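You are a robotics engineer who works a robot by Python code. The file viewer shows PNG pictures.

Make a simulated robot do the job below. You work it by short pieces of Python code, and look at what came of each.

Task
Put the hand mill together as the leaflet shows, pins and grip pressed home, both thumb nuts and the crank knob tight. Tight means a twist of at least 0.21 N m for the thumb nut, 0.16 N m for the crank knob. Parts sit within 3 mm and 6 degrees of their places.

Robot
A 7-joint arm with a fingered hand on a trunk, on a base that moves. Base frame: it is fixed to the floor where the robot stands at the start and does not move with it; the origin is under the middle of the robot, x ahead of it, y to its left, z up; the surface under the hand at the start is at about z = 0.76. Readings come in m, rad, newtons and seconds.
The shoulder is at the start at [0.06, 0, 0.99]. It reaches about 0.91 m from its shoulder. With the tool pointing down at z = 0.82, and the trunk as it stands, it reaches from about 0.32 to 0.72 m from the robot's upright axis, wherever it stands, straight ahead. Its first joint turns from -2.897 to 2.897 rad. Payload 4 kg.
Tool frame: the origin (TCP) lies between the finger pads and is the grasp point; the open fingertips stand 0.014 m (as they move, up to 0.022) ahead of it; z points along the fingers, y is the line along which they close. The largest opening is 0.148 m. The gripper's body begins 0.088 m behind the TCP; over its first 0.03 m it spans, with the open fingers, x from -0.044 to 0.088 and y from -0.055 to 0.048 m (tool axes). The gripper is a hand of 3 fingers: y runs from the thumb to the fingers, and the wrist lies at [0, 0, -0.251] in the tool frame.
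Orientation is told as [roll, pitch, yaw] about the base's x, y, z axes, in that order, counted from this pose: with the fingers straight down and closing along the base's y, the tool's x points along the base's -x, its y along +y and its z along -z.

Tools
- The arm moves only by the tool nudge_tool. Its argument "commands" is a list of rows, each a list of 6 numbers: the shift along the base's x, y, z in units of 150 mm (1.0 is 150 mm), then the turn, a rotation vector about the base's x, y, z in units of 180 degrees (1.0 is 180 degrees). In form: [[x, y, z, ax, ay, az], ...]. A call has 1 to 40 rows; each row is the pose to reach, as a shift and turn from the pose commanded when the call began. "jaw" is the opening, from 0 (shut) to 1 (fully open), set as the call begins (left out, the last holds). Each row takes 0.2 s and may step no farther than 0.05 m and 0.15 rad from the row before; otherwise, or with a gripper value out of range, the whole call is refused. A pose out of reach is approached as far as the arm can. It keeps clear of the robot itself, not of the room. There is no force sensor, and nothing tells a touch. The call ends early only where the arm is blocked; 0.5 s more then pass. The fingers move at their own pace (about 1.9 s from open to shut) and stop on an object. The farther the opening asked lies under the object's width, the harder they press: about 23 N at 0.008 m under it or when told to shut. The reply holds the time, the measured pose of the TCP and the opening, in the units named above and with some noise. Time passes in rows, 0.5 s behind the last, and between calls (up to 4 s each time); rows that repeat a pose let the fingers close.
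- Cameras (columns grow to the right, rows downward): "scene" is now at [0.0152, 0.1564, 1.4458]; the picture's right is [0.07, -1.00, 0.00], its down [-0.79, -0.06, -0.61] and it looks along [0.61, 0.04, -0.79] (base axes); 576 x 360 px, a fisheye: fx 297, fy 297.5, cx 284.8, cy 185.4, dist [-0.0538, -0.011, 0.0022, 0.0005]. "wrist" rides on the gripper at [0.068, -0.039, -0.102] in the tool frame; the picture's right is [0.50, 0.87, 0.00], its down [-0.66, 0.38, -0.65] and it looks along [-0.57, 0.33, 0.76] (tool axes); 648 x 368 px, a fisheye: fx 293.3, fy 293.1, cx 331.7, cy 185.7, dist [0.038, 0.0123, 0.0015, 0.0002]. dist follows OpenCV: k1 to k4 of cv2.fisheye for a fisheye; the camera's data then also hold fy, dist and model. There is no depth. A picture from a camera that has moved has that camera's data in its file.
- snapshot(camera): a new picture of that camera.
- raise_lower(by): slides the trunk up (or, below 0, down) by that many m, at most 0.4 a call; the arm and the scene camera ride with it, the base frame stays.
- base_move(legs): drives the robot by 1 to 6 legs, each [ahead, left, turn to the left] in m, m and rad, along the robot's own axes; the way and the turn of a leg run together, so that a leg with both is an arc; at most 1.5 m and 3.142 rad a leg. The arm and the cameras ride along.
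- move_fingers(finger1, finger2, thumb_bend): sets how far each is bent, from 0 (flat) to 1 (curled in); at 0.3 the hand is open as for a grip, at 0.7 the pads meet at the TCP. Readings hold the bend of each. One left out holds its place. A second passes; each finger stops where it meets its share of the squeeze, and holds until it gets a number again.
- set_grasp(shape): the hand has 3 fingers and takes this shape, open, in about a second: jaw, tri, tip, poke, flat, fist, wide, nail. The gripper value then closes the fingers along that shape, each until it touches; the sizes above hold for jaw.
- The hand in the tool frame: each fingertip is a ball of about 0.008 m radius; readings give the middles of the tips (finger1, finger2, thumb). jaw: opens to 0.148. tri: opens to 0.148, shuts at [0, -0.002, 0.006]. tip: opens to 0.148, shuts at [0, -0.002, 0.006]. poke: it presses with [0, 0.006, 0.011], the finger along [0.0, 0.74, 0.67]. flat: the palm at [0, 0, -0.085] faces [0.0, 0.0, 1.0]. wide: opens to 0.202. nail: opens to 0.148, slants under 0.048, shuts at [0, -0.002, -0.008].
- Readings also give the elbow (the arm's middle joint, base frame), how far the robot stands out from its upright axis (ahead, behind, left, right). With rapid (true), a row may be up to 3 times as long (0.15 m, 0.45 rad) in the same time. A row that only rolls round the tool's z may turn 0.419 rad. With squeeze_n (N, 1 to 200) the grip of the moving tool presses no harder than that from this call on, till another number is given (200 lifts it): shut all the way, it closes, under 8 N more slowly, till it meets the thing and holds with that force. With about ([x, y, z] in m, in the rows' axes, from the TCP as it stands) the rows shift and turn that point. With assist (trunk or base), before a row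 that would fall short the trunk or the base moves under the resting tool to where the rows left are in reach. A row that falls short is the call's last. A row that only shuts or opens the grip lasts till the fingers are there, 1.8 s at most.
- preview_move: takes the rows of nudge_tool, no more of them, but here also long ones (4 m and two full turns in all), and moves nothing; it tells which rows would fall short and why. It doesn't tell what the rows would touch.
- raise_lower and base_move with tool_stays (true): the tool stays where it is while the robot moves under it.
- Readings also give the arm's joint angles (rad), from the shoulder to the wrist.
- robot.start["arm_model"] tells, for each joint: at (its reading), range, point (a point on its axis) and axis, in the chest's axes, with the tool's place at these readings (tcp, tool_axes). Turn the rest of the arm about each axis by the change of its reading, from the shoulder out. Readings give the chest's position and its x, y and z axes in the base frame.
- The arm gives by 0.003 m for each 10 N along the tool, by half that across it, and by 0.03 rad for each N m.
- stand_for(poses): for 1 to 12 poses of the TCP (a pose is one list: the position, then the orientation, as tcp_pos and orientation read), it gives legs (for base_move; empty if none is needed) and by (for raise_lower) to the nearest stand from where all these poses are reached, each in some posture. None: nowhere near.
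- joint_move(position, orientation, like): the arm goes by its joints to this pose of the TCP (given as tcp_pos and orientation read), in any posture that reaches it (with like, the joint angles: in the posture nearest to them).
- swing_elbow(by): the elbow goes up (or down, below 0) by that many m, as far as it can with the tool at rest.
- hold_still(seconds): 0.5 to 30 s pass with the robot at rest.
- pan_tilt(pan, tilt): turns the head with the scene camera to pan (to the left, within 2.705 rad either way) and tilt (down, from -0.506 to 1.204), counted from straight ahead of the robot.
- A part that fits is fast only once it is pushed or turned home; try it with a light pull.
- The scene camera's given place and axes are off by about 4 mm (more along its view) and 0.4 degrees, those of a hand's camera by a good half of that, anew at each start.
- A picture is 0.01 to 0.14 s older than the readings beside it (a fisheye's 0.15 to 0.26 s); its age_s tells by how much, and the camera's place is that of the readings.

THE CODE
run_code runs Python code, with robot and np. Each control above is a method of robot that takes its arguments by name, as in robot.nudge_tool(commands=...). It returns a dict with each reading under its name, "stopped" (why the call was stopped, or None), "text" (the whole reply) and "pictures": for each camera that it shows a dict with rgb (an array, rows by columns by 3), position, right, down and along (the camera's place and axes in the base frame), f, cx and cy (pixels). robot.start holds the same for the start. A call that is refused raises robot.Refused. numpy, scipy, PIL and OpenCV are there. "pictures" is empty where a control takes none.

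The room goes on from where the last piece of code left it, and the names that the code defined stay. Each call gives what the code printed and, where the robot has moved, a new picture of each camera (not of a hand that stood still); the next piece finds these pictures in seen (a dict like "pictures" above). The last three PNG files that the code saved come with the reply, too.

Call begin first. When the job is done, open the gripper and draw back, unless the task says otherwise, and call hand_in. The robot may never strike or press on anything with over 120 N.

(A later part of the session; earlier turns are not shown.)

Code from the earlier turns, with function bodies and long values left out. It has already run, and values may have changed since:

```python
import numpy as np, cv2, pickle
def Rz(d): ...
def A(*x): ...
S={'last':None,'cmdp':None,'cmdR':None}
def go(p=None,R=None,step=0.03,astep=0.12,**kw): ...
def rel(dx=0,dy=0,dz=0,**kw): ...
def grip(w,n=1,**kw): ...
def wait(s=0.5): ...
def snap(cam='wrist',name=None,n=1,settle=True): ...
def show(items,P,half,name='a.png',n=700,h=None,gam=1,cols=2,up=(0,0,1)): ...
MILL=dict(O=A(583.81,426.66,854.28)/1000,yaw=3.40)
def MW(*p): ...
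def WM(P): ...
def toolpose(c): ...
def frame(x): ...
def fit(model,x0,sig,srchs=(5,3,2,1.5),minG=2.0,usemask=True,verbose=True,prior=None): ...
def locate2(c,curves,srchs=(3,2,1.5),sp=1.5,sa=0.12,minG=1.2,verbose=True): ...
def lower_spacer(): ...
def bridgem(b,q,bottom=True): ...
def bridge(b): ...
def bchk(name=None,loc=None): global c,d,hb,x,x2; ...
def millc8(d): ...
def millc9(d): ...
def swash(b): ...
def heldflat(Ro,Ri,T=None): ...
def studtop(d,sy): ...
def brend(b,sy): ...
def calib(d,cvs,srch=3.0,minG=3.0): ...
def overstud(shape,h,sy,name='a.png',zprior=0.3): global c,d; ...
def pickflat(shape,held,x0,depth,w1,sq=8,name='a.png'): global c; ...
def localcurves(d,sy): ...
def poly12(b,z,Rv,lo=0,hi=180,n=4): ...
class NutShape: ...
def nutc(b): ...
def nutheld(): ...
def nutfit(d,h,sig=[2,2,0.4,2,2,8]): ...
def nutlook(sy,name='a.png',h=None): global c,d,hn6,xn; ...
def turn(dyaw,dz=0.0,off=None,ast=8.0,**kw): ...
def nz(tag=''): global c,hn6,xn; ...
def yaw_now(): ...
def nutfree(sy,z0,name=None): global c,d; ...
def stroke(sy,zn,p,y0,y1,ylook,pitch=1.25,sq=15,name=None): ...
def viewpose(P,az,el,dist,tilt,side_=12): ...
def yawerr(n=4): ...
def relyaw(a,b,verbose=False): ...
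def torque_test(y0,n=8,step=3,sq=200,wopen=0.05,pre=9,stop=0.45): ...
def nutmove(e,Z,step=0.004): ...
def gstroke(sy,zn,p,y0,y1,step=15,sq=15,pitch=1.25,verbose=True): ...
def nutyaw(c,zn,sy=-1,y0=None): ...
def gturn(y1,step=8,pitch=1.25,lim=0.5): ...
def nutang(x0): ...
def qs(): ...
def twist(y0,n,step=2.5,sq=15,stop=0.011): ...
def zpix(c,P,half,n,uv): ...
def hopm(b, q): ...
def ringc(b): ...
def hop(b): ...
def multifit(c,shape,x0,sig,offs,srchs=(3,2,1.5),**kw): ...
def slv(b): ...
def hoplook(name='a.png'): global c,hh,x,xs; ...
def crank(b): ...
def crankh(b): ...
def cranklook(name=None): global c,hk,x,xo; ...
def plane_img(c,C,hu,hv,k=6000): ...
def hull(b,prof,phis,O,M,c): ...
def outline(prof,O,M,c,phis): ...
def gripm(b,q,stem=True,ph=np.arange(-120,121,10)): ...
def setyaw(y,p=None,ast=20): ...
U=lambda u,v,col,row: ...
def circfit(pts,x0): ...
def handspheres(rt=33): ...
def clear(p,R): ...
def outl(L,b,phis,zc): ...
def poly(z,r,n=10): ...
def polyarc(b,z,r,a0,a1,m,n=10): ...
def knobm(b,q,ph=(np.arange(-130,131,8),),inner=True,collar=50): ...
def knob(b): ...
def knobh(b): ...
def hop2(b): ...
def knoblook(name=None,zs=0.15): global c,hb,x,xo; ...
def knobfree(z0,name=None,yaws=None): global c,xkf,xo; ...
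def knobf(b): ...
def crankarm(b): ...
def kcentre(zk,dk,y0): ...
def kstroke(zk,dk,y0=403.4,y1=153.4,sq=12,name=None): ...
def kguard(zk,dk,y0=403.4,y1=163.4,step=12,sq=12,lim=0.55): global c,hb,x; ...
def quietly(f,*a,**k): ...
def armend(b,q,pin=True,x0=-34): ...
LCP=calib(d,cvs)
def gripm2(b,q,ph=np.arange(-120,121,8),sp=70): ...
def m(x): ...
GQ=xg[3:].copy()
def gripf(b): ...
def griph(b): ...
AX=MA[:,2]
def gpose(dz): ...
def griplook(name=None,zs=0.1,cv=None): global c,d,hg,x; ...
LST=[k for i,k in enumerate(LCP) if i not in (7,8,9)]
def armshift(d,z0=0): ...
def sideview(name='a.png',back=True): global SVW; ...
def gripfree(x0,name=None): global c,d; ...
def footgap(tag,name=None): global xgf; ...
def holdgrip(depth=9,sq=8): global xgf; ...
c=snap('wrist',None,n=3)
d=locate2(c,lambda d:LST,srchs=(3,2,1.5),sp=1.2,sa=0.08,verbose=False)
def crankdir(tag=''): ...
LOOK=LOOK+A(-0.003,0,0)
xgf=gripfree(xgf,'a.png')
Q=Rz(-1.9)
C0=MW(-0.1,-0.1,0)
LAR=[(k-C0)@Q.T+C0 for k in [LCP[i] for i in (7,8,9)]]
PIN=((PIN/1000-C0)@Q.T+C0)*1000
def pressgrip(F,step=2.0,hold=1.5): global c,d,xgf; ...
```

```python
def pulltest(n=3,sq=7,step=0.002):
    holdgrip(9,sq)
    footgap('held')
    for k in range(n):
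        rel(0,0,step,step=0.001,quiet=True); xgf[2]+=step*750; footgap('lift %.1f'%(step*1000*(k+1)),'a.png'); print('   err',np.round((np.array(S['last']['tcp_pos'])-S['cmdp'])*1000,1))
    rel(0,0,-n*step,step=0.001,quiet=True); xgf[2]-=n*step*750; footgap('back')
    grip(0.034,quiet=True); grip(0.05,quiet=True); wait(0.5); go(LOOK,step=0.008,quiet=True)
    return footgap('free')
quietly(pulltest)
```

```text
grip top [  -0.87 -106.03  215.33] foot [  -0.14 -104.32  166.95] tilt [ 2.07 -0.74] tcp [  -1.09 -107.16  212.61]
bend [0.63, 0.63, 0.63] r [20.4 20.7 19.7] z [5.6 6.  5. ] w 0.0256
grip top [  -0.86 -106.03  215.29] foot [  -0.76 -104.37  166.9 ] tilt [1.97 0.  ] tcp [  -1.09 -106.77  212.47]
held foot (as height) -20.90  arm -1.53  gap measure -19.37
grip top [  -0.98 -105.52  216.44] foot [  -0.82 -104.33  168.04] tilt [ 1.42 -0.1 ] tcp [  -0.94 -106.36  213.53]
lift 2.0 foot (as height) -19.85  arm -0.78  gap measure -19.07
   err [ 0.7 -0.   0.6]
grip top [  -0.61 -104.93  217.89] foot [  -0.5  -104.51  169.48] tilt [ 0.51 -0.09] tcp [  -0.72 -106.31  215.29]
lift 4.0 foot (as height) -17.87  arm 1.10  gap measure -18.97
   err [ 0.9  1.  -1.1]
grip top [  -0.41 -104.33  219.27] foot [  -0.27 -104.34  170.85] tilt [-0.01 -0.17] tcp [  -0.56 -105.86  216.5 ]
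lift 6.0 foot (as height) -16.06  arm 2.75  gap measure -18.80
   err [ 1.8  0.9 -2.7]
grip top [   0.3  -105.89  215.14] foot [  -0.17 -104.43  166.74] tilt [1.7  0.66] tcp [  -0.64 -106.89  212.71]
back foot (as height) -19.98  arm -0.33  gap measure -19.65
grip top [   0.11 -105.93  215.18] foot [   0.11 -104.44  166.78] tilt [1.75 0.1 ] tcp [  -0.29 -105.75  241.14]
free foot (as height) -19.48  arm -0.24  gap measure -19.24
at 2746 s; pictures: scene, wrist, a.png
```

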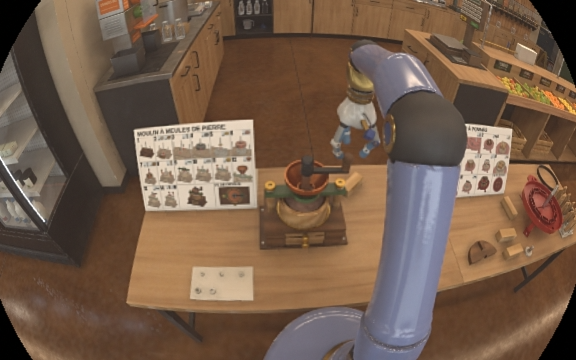

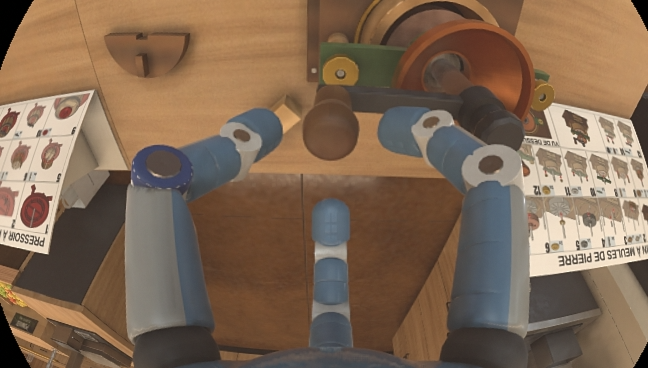

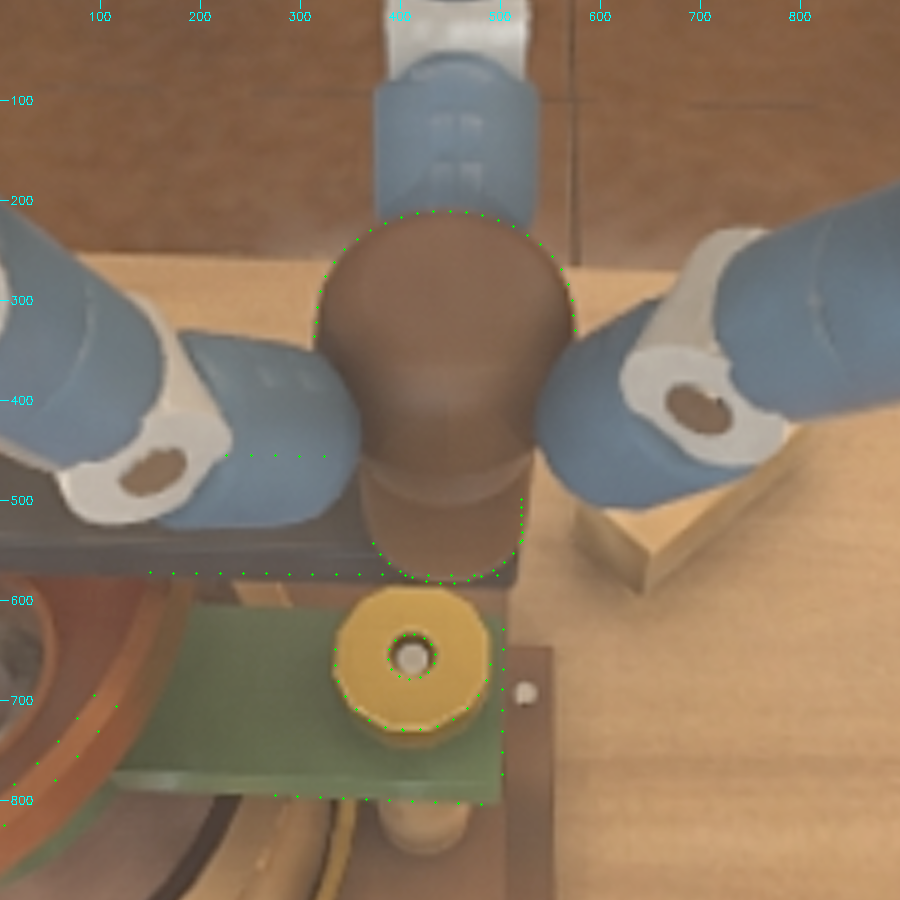

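```python
def pullout(Fmax=22,sq=15,depth=11):
    holdgrip(depth,sq)
    g0=footgap('held'); z0=toolpose(d)[0][2]; c0=S['cmdp'][2]; n=0
    for k in range(12):
        rel(0,0,0.0013,step=0.0007,quiet=True,tol=0.02); n+=1; xgf[2]+=0.6; g=footgap('lift %.1f'%(1.3*n),'a.png')
        lag=((S['cmdp'][2]-c0)-(toolpose(d)[0][2]-z0))*1000
        print('   err',np.round((np.array(S['last']['tcp_pos'])-S['cmdp'])*1000,1),'lag %.1f -> %.0f N'%(lag,lag/0.3))
        if g-g0>1.8: print('came off'); break
        if lag/0.3>Fmax: print('holds'); break
    rel(0,0,-n*0.0013+0.001,step=0.001,quiet=True,tol=0.02); xgf[2]=1069.6
    grip(0.034,quiet=True); grip(0.05,quiet=True); wait(0.5); go(LOOK,step=0.008,quiet=True)
    return footgap('free')
quietly(pullout)
```

```text
grip top [   0.42 -105.83  215.24] foot [  -0.19 -104.41  166.85] tilt [1.63 0.82] tcp [  -1.52 -107.58  208.93]
bend [0.63, 0.63, 0.63] r [22.4 22.4 18.7] z [6.2 5.  5.8] w 0.0263
grip top [   0.43 -105.61  215.4 ] foot [  -0.   -104.15  167.01] tilt [1.69 0.61] tcp [  -0.32 -106.68  209.75]
held foot (as height) -19.37  arm 0.12  gap measure -19.50
grip top [   0.97 -105.    216.4 ] foot [   0.39 -104.25  167.99] tilt [0.85 0.74] tcp [  -0.08 -106.3   211.12]
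lift 1.3 foot (as height) -17.71  arm 1.75  gap measure -19.46
   err [-0.5  0.5 -0.7] lag -0.1 -> -0 N
grip top [   1.38 -104.76  217.39] foot [   0.52 -104.64  168.98] tilt [0.08 1.02] tcp [   0.15 -106.47  212.33]
lift 2.6 foot (as height) -16.52  arm -0.09  gap measure -16.43
   err [0.3 0.7 0.2] lag 0.0 -> 0 N
came off
grip top [   0.54 -105.83  215.23] foot [   0.75 -104.48  166.83] tilt [ 1.61 -0.15] tcp [  -1.69 -106.11  240.43]
free foot (as height) -18.09  arm 1.56  gap measure -19.65
at 2760 s; pictures: scene, wrist, a.png
```

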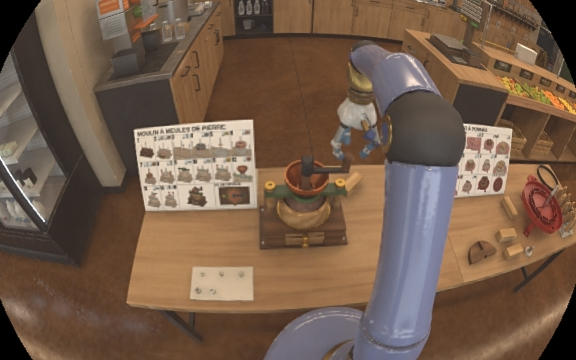

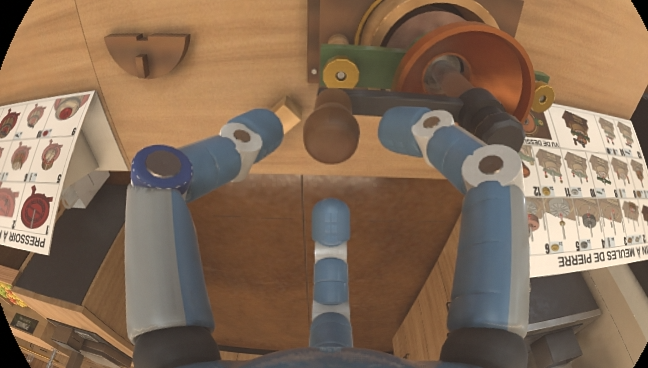

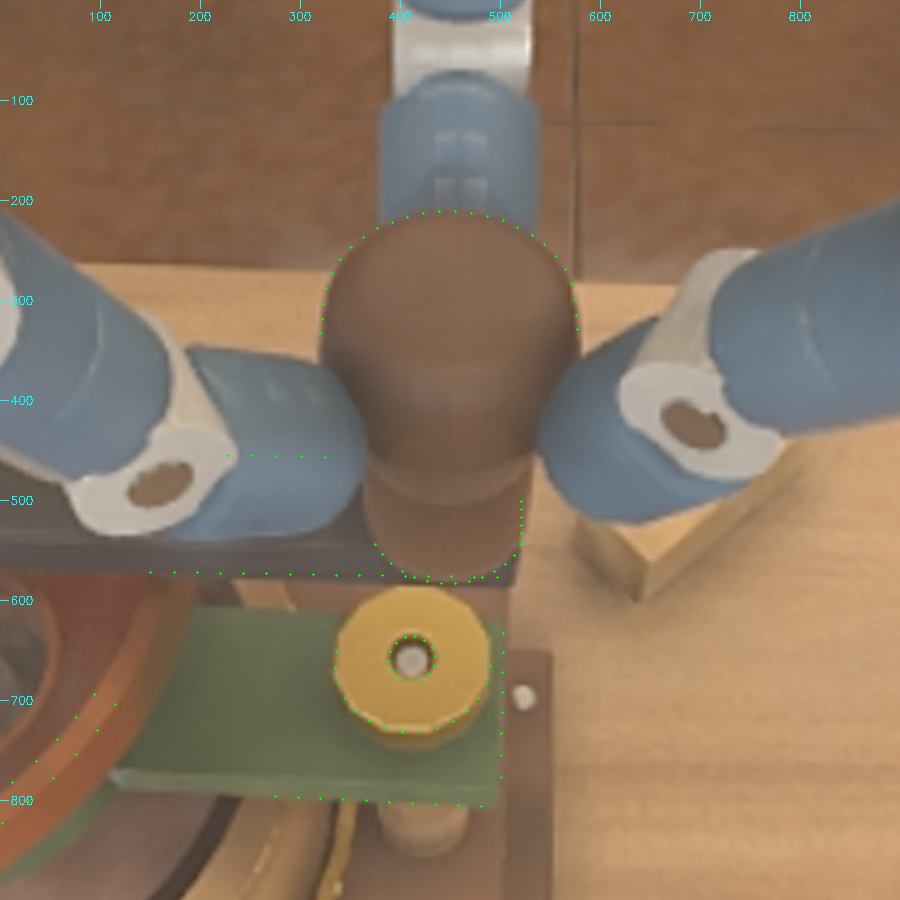

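```python
import inspect
g=quietly(footgap,'start','b.png')
g=quietly(pulltest)
```

```text
grip top [   0.4  -105.82  215.32] foot [   0.74 -104.41  166.92] tilt [ 1.69 -0.31] tcp [  -1.67 -106.08  240.34]
start foot (as height) -18.01  arm 1.54  gap measure -19.55
grip top [   0.14 -105.96  215.5 ] foot [   0.56 -104.44  167.11] tilt [ 1.82 -0.39] tcp [   0.85 -106.87  212.54]
bend [0.63, 0.62, 0.64] r [22.2 23.1 17.7] z [5.6 5.5 5. ] w 0.0271
grip top [   0.74 -103.94  216.5 ] foot [   0.5  -104.41  168.09] tilt [-0.57  0.25] tcp [  -0.06 -106.66  212.09]
held foot (as height) -17.43  arm -1.89  gap measure -15.54
grip top [   2.02 -103.35  218.11] foot [   0.9  -103.91  169.71] tilt [-0.73  1.29] tcp [   0.15 -106.33  213.68]
lift 2.0 foot (as height) -15.04  arm 3.20  gap measure -18.24
   err [ 1. -0. -1.]
grip top [   1.3  -103.87  218.56] foot [   1.59 -103.69  170.14] tilt [ 0.24 -0.32] tcp [  -0.63 -107.09  215.44]
lift 4.0 foot (as height) -13.36  arm -1.11  gap measure -12.25
   err [-0.8  0.2  0.1]
grip top [   1.08 -103.4   219.42] foot [   1.69 -103.38  171.01] tilt [ 0.07 -0.73] tcp [  -0.4  -106.81  217.03]
lift 6.0 foot (as height) -12.25  arm -0.82  gap measure -11.44
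   err [ 0.7  0.8 -0.6]
grip top [   2.2  -105.11  215.01] foot [   1.88 -103.93  166.61] tilt [1.37 0.46] tcp [  -0.91 -107.83  213.24]
back foot (as height) -16.41  arm 2.94  gap measure -19.35
grip top [   1.62 -105.84  215.08] foot [   1.47 -104.8   166.67] tilt [1.22 0.25] tcp [  -1.73 -106.09  241.14]
free foot (as height) -16.78  arm -1.15  gap measure -15.63
at 2776 s; pictures: scene, wrist, b.png, a.png
```

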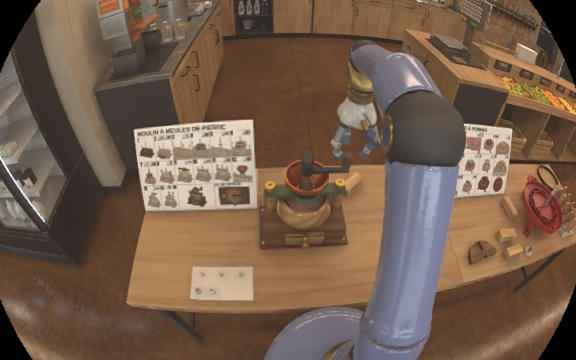

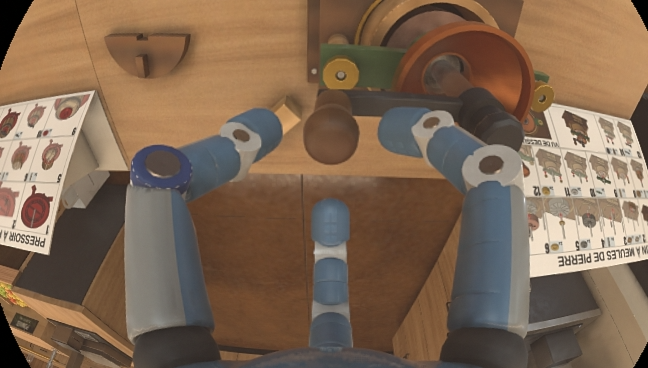

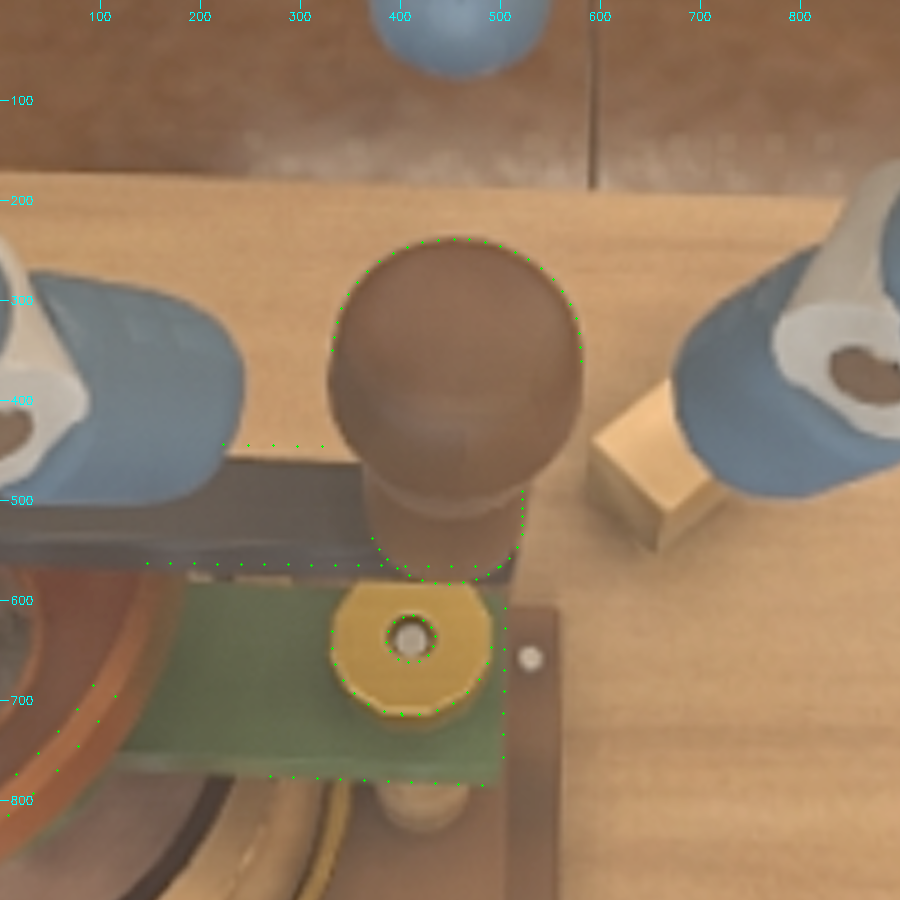

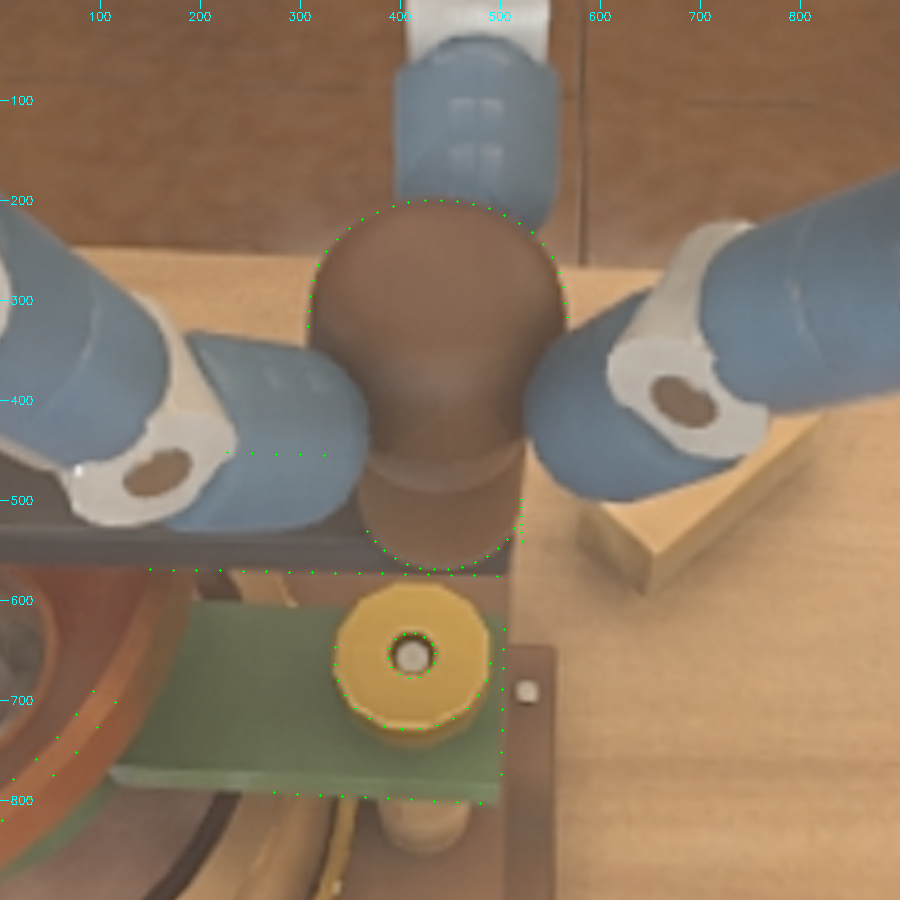

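```python
from PIL import Image, ImageDraw
def strip_add(lst,tag):
    show([(d,[])],PIN/1000,0.06,'tmp_.png',900,gam=0.7) if False else show([(d,list(LCP))],PIN/1000,0.06,'tmp_.png',900,gam=0.7)
    im=Image.open('tmp_.png').convert('RGB').crop((230,330,600,700)); ImageDraw.Draw(im).text((5,5),tag,fill=(255,255,0)); lst.append(im)
def strip_save(lst,name,nc=4):
    nr=(len(lst)+nc-1)//nc; w,h=lst[0].size; M=Image.new('RGB',(w*nc,h*nr))
    for i,im in enumerate(lst): M.paste(im,((i%nc)*w,(i//nc)*h))
    M.save(name)
def pullwatch(Fmax=11,sq=12,depth=13,nmax=9,step=0.0013):
    global xgf
    L=[]; xgf=gripfree(xgf); strip_add(L,'free'); ztop=xgf[2]
    holdgrip(depth,sq)
    xgf=gripfree(xgf); strip_add(L,'held'); z0=toolpose(d)[0][2]; c0=S['cmdp'][2]; n=0
    for k in range(nmax):
        rel(0,0,step,step=0.0007,quiet=True,tol=0.02); n+=1; xgf[2]+=0.6; xgf=gripfree(xgf)
        lag=((S['cmdp'][2]-c0)-(toolpose(d)[0][2]-z0))*1000
        print('   err',np.round((np.array(S['last']['tcp_pos'])-S['cmdp'])*1000,1),'lag %.1f -> %.0f N'%(lag,lag/0.3))
        strip_add(L,'lift %.1f lag %.1f'%(n*step*1000,lag))
        if lag/0.3>Fmax: print('holds'); break
    rel(0,0,-n*step+0.001,step=0.001,quiet=True,tol=0.02); xgf[2]=ztop
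    grip(0.034,quiet=True); grip(0.05,quiet=True); wait(0.5); go(LOOK,step=0.008,quiet=True)
    xgf=gripfree(xgf); strip_add(L,'released'); strip_save(L,'a.png')
quietly(pullwatch)
```

```text
grip top [   1.43 -105.84  215.26] foot [   1.42 -104.81  166.85] tilt [1.21 0.09] tcp [  -1.73 -106.11  241.02]
grip top [   1.57 -105.85  215.17] foot [   1.68 -104.26  166.78] tilt [ 1.89 -0.02] tcp [   1.33 -106.54  208.06]
bend [0.63, 0.62, 0.64] r [23.5 22.5 15.6] z [4.6 5.4 4.8] w 0.0282
grip top [   2.63 -105.69  215.5 ] foot [   2.15 -105.41  167.09] tilt [0.3  0.59] tcp [   1.41 -107.53  207.78]
grip top [   3.94 -104.7   216.81] foot [   2.42 -104.74  168.42] tilt [-0.16  1.79] tcp [   1.31 -107.13  208.5 ]
   err [-0.3  0.2 -0.2] lag 0.6 -> 2 N
grip top [   4.44 -104.38  217.9 ] foot [   2.49 -104.35  169.52] tilt [-0.1  2.3] tcp [   1.3  -106.77  209.83]
   err [-0.5  0.3 -1.3] lag 0.6 -> 2 N
grip top [   5.   -102.57  218.6 ] foot [   2.8  -104.58  170.27] tilt [-2.52  2.46] tcp [   1.45 -106.71  210.86]
   err [ 0.8  0.4 -1.4] lag 0.8 -> 3 N
grip top [   4.86 -102.    220.02] foot [   2.43 -104.86  171.74] tilt [-3.55  2.67] tcp [   1.5  -106.8   211.53]
   err [ 0.4 -1.  -1. ] lag 1.5 -> 5 N
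grip top [   4.65 -101.17  221.18] foot [   2.76 -104.17  172.89] tilt [-3.68  2.02] tcp [   1.88 -106.    212.45]
   err [ 0.4  1.  -0.9] lag 1.8 -> 6 N
grip top [   4.52 -101.23  221.8 ] foot [   2.49 -103.99  173.5 ] tilt [-3.42  2.21] tcp [   1.88 -106.03  212.47]
   err [ 0.4  1.  -2.2] lag 3.1 -> 10 N
grip top [   5.7  -102.16  222.66] foot [   3.66 -105.43  174.4 ] tilt [-4.01  2.19] tcp [   1.7  -106.7   215.98]
   err [ 0.4 -0.4 -0.3] lag 0.9 -> 3 N
grip top [   7.83 -102.06  224.7 ] foot [   4.11 -102.93  176.43] tilt [-1.28  4.34] tcp [   1.14 -105.79  217.87]
   err [-0.8  0.4  0.1] lag 0.3 -> 1 N
grip top [   7.68 -102.12  225.91] foot [   3.97 -103.15  177.65] tilt [-1.49  4.31] tcp [   1.52 -106.13  218.53]
   err [ 1.1  2.  -1.4] lag 1.0 -> 3 N
grip top [   5.21 -104.03  214.56] foot [   3.72 -104.53  166.17] tilt [-0.69  1.73] tcp [  -0.51 -105.88  241.39]
at 2802 s; pictures: scene, wrist, tmp_.png, a.png
```

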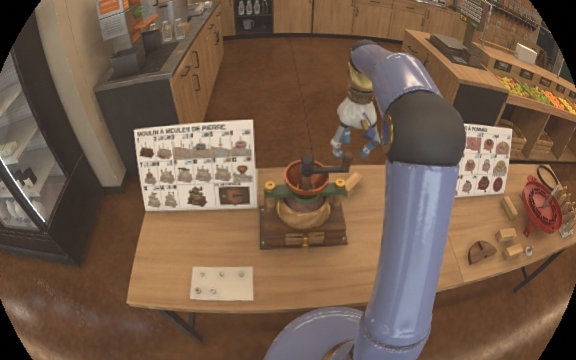

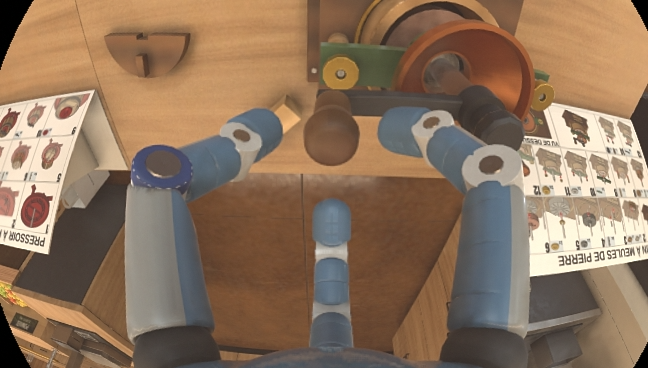

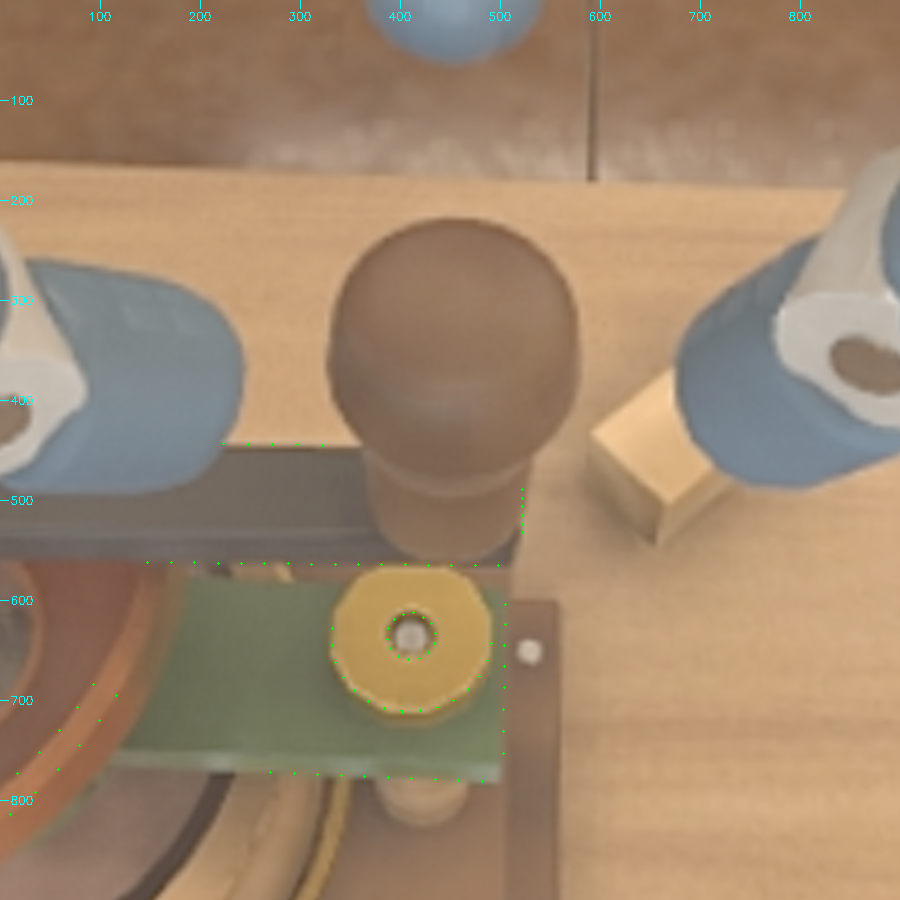

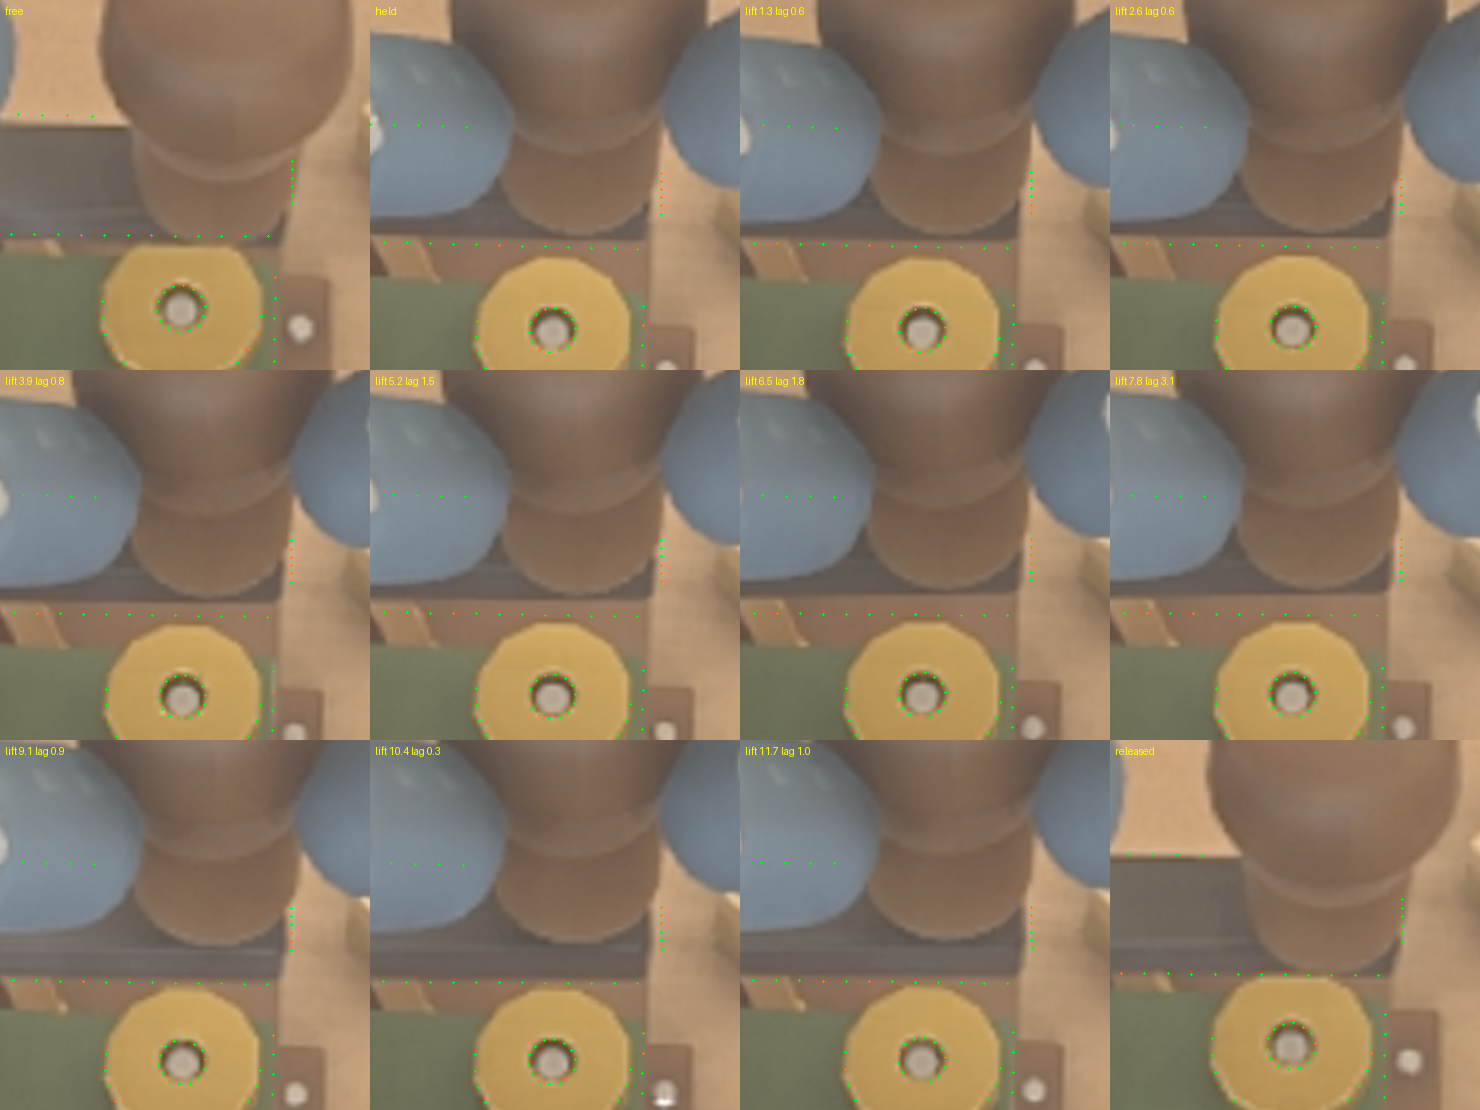

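```python
def lightpull(n=4,step=0.0015,recenter=False):
    global xgf
    L=[]; xgf=gripfree(xgf); strip_add(L,'free'); ztop=xgf[2]
    holdgrip(9,7)
    xgf=gripfree(xgf); strip_add(L,'held'); z0=toolpose(d)[0][2]; c0=S['cmdp'][2]
    for k in range(n):
        rel(0,0,step,step=0.0007,quiet=True,tol=0.02); xgf[2]+=0.8; xgf=gripfree(xgf)
        lag=((S['cmdp'][2]-c0)-(toolpose(d)[0][2]-z0))*1000
        print('   lag %.1f -> %.0f N'%(lag,lag/0.3)); strip_add(L,'lift %.1f lag %.1f'%((k+1)*step*1000,lag))
    rel(0,0,-n*step+0.001,step=0.001,quiet=True,tol=0.02); xgf[2]=ztop
    xgf=gripfree(xgf); strip_add(L,'back')
    if recenter:
        O,M=frame(xgf); fx=WM(O+M@A(0,0,-GQ[7]/1000))[0]
        v=MW(A(-fx,0,0))-MW(A(0,0,0)); print('shift',v)
        assert np.linalg.norm(v)<0.008
        go(S['cmdp']+v*1.1,step=0.001,quiet=True,tol=0.02); xgf[:3]+=v*1000
    grip(0.034,quiet=True); grip(0.05,quiet=True); wait(0.5); go(LOOK,step=0.008,quiet=True)
    xgf=gripfree(xgf); strip_add(L,'released'); strip_save(L,'a.png')
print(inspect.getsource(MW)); print(MW(A(1,0,0))-MW(A(0,0,0)))
```

```text
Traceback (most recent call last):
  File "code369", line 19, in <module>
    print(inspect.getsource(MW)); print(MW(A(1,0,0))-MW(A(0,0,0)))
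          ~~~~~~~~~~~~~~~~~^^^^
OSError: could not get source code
at 2802 s; pictures: none, as the robot has not moved
```

```python
print(MW(A(1,0,0))-MW(A(0,0,0)), WM(MW(A(10,0,0))))
assert abs(np.linalg.norm(MW(A(1,0,0))-MW(A(0,0,0)))-0.001)<1e-5
quietly(lightpull,4,0.0015,True)
```

```text
Traceback (most recent call last):
  File "code370", line 1, in <module>
    print(MW(A(1,0,0))-MW(A(0,0,0)), WM(MW(A(10,0,0))))
          ~~^^^^^^^^^^
ValueError: matmul: Input operand 1 has a mismatch in its core dimension 0, with gufunc signature (n?,k),(k,m?)->(n?,m?) (size 1 is different from 3)
at 2802 s; pictures: none, as the robot has not moved
```

```python
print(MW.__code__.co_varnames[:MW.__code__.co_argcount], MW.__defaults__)
EX=np.array(MW(1,0,0))-np.array(MW(0,0,0)); print(EX, WM(np.array(MW(10,0,0))))
assert abs(np.linalg.norm(EX)-0.001)<1e-5
def lightpull(n=4,step=0.0015,recenter=False):
    global xgf
    L=[]; xgf=gripfree(xgf); strip_add(L,'free'); ztop=xgf[2]
    holdgrip(9,7)
    xgf=gripfree(xgf); strip_add(L,'held'); z0=toolpose(d)[0][2]; c0=S['cmdp'][2]
    for k in range(n):
        rel(0,0,step,step=0.0007,quiet=True,tol=0.02); xgf[2]+=0.8; xgf=gripfree(xgf)
        lag=((S['cmdp'][2]-c0)-(toolpose(d)[0][2]-z0))*1000
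        print('   lag %.1f -> %.0f N'%(lag,lag/0.3)); strip_add(L,'lift %.1f lag %.1f'%((k+1)*step*1000,lag))
    rel(0,0,-n*step+0.001,step=0.001,quiet=True,tol=0.02); xgf[2]=ztop
    xgf=gripfree(xgf); strip_add(L,'back')
    if recenter:
        O,M=frame(xgf); fx=WM(O+M@A(0,0,-GQ[7]/1000))[0]
        v=-fx*EX; print('shift',v)
        assert np.linalg.norm(v)<0.008
        go(S['cmdp']+v*1.1,step=0.001,quiet=True,tol=0.02); xgf[:3]+=v*1000
    grip(0.034,quiet=True); grip(0.05,quiet=True); wait(0.5); go(LOOK,step=0.008,quiet=True)
    xgf=gripfree(xgf); strip_add(L,'released'); strip_save(L,'a.png')
quietly(lightpull,4,0.0015,True)
```

```text
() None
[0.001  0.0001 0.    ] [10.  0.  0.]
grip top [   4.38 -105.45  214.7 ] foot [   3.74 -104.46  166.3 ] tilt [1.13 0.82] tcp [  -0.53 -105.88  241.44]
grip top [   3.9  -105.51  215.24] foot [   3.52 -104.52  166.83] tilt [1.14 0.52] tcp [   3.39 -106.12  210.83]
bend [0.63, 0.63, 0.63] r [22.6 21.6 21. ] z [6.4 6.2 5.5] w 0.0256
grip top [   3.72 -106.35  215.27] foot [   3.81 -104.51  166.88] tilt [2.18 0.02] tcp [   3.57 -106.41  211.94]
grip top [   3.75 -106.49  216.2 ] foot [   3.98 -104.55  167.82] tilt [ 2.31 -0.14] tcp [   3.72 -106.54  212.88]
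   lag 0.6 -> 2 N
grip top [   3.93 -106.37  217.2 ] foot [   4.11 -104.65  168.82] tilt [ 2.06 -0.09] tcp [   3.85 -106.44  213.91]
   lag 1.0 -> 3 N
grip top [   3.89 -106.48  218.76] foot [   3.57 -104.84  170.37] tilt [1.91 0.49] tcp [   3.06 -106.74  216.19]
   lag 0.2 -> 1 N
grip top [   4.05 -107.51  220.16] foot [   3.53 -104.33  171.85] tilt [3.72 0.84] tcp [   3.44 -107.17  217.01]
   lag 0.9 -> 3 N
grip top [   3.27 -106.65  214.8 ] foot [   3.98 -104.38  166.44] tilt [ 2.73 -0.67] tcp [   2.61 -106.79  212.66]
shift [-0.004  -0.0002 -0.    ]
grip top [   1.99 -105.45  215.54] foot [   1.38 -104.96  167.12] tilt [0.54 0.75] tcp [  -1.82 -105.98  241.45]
at 2821 s; pictures: scene, wrist, tmp_.png, a.png
```

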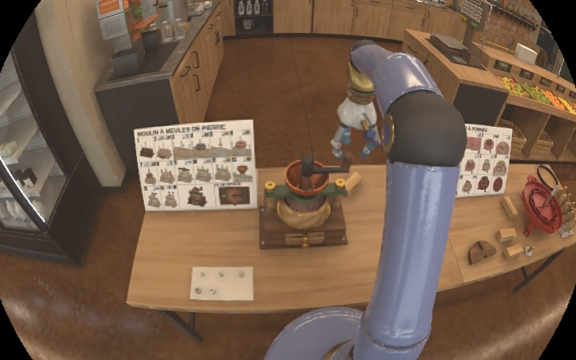

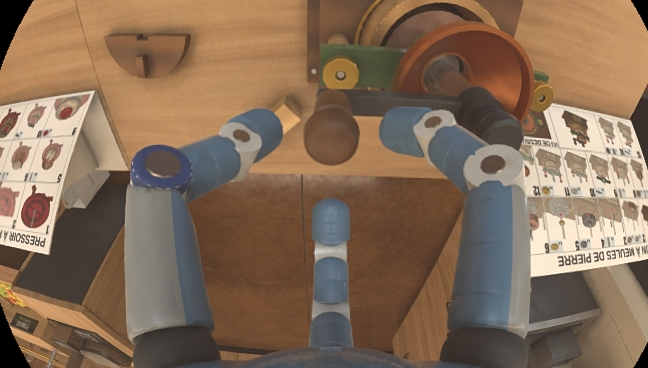

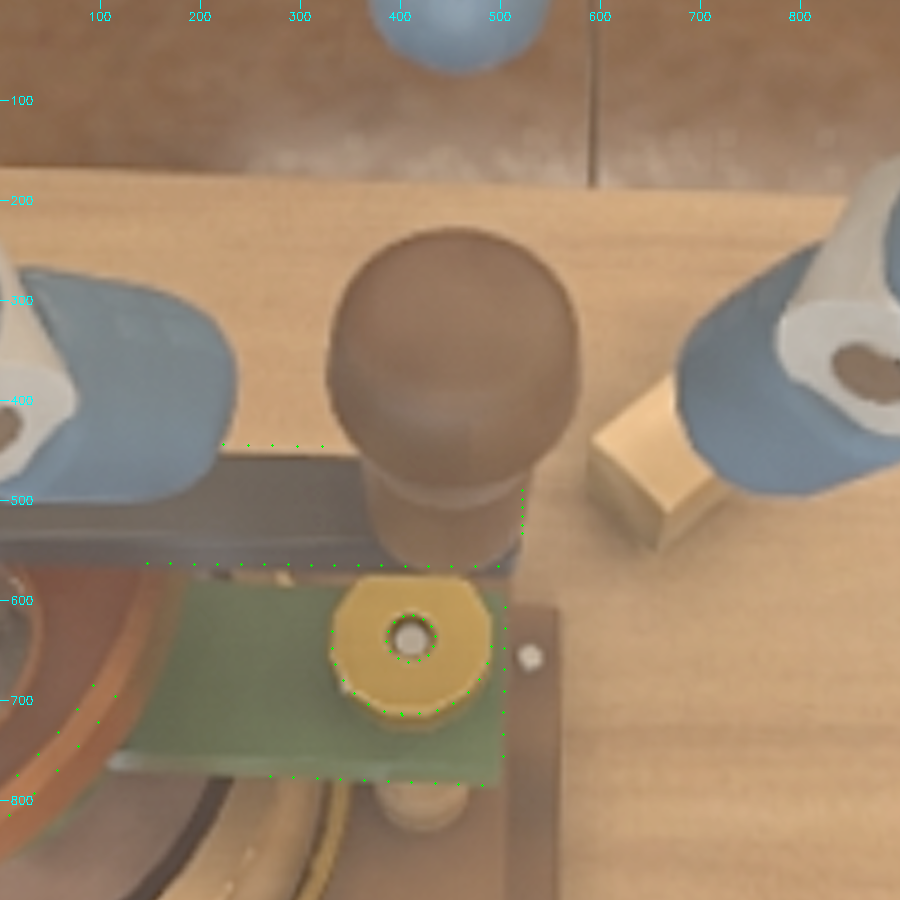

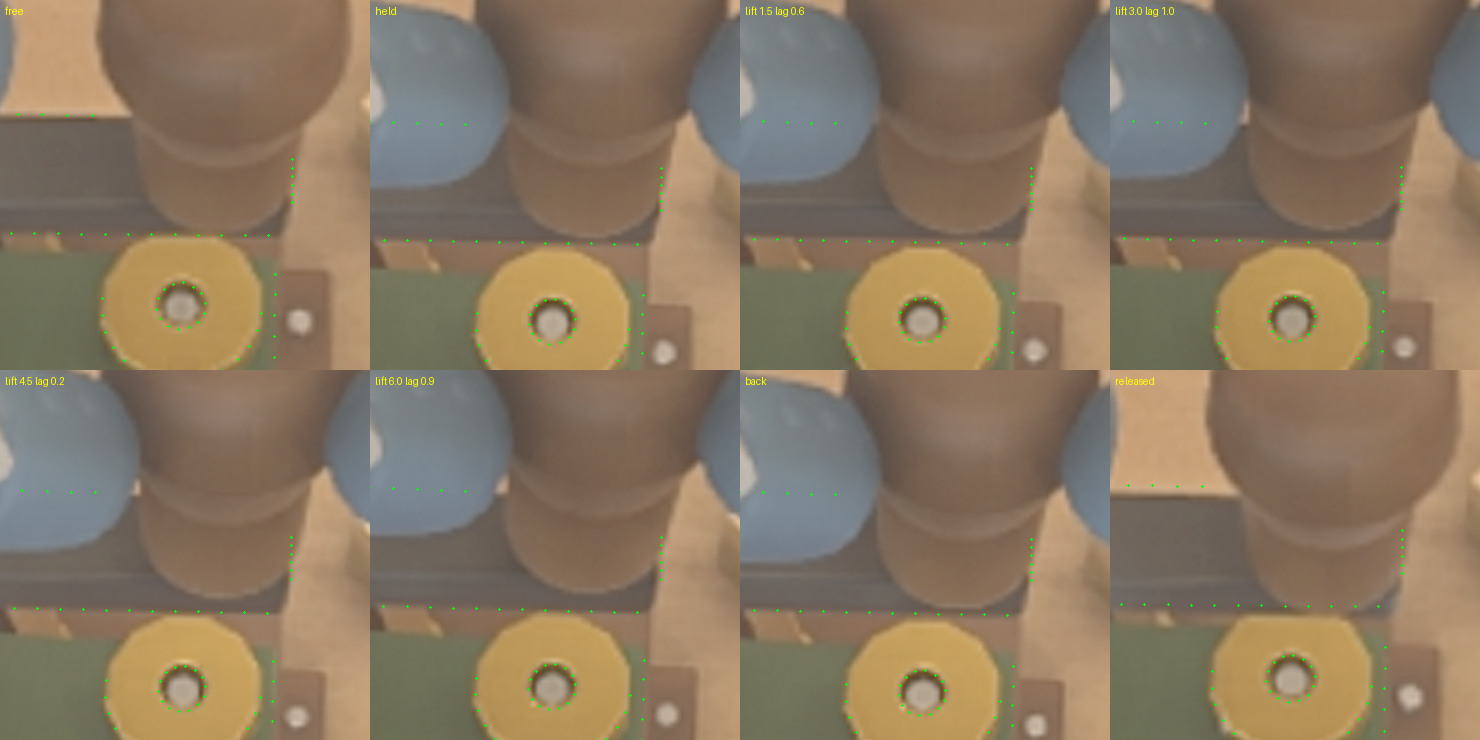

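```python
quietly(pressgrip,18,1.2,1.0)
quietly(lightpull,4,0.0015,False)
```

```text
cmd -1.2 err [ 0.3 -0.2  0.3] force 1 N tcp [   2.3 -107.   232.6]
cmd -2.4 err [ 0.3 -0.5  0.6] force 2 N tcp [   1.3 -106.8  232.2]
cmd -3.6 err [ 0.8 -0.6  1.9] force 6 N tcp [   2.1 -106.8  231.9]
cmd -4.8 err [ 0.8 -0.2  2.3] force 8 N tcp [   2.  -106.9  231.5]
cmd -6.0 err [ 0.6 -0.3  3.3] force 11 N tcp [   1.8 -107.   231.4]
cmd -7.2 err [-0.8 -0.8  4.6] force 15 N tcp [   1.  -107.2  231.3]
cmd -8.4 err [-1.2 -0.8  5.5] force 18 N tcp [   0.7 -107.1  230.9]
grip top [   1.25 -105.83  215.51] foot [   1.39 -104.41  167.11] tilt [ 1.69 -0.07] tcp [  -0.54 -105.8   241.55]
grip top [   1.09 -105.83  215.41] foot [   1.37 -104.39  167.02] tilt [ 1.72 -0.23] tcp [   0.76 -107.58  211.89]
bend [0.63, 0.62, 0.63] r [20.8 22.1 19.9] z [5.6 5.7 5.3] w 0.0269
grip top [   1.   -105.88  215.35] foot [   1.05 -104.24  166.96] tilt [1.94 0.05] tcp [  -0.06 -106.28  211.31]
grip top [   1.69 -105.41  216.03] foot [   1.43 -104.31  167.62] tilt [1.28 0.39] tcp [   0.29 -106.17  212.34]
   lag 0.5 -> 2 N
grip top [   2.32 -104.83  217.28] foot [   1.86 -104.38  168.86] tilt [0.5  0.58] tcp [   0.5  -105.82  214.  ]
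   lag 0.3 -> 1 N
grip top [   2.48 -103.91  218.93] foot [   1.5  -104.26  170.52] tilt [-0.48  1.13] tcp [  -0.22 -105.92  216.29]
   lag -0.5 -> -2 N
grip top [   1.81 -103.79  219.62] foot [   1.25 -104.22  171.2 ] tilt [-0.55  0.63] tcp [   0.   -105.9   217.12]
   lag 0.2 -> 1 N
grip top [   1.64 -105.11  215.59] foot [   1.23 -104.03  167.19] tilt [1.25 0.56] tcp [   0.09 -106.13  213.42]
grip top [   1.21 -105.64  215.54] foot [   1.18 -104.39  167.14] tilt [1.48 0.13] tcp [  -0.93 -106.59  241.68]
at 2856 s; pictures: scene, wrist, b.png, tmp_.png, a.png
```

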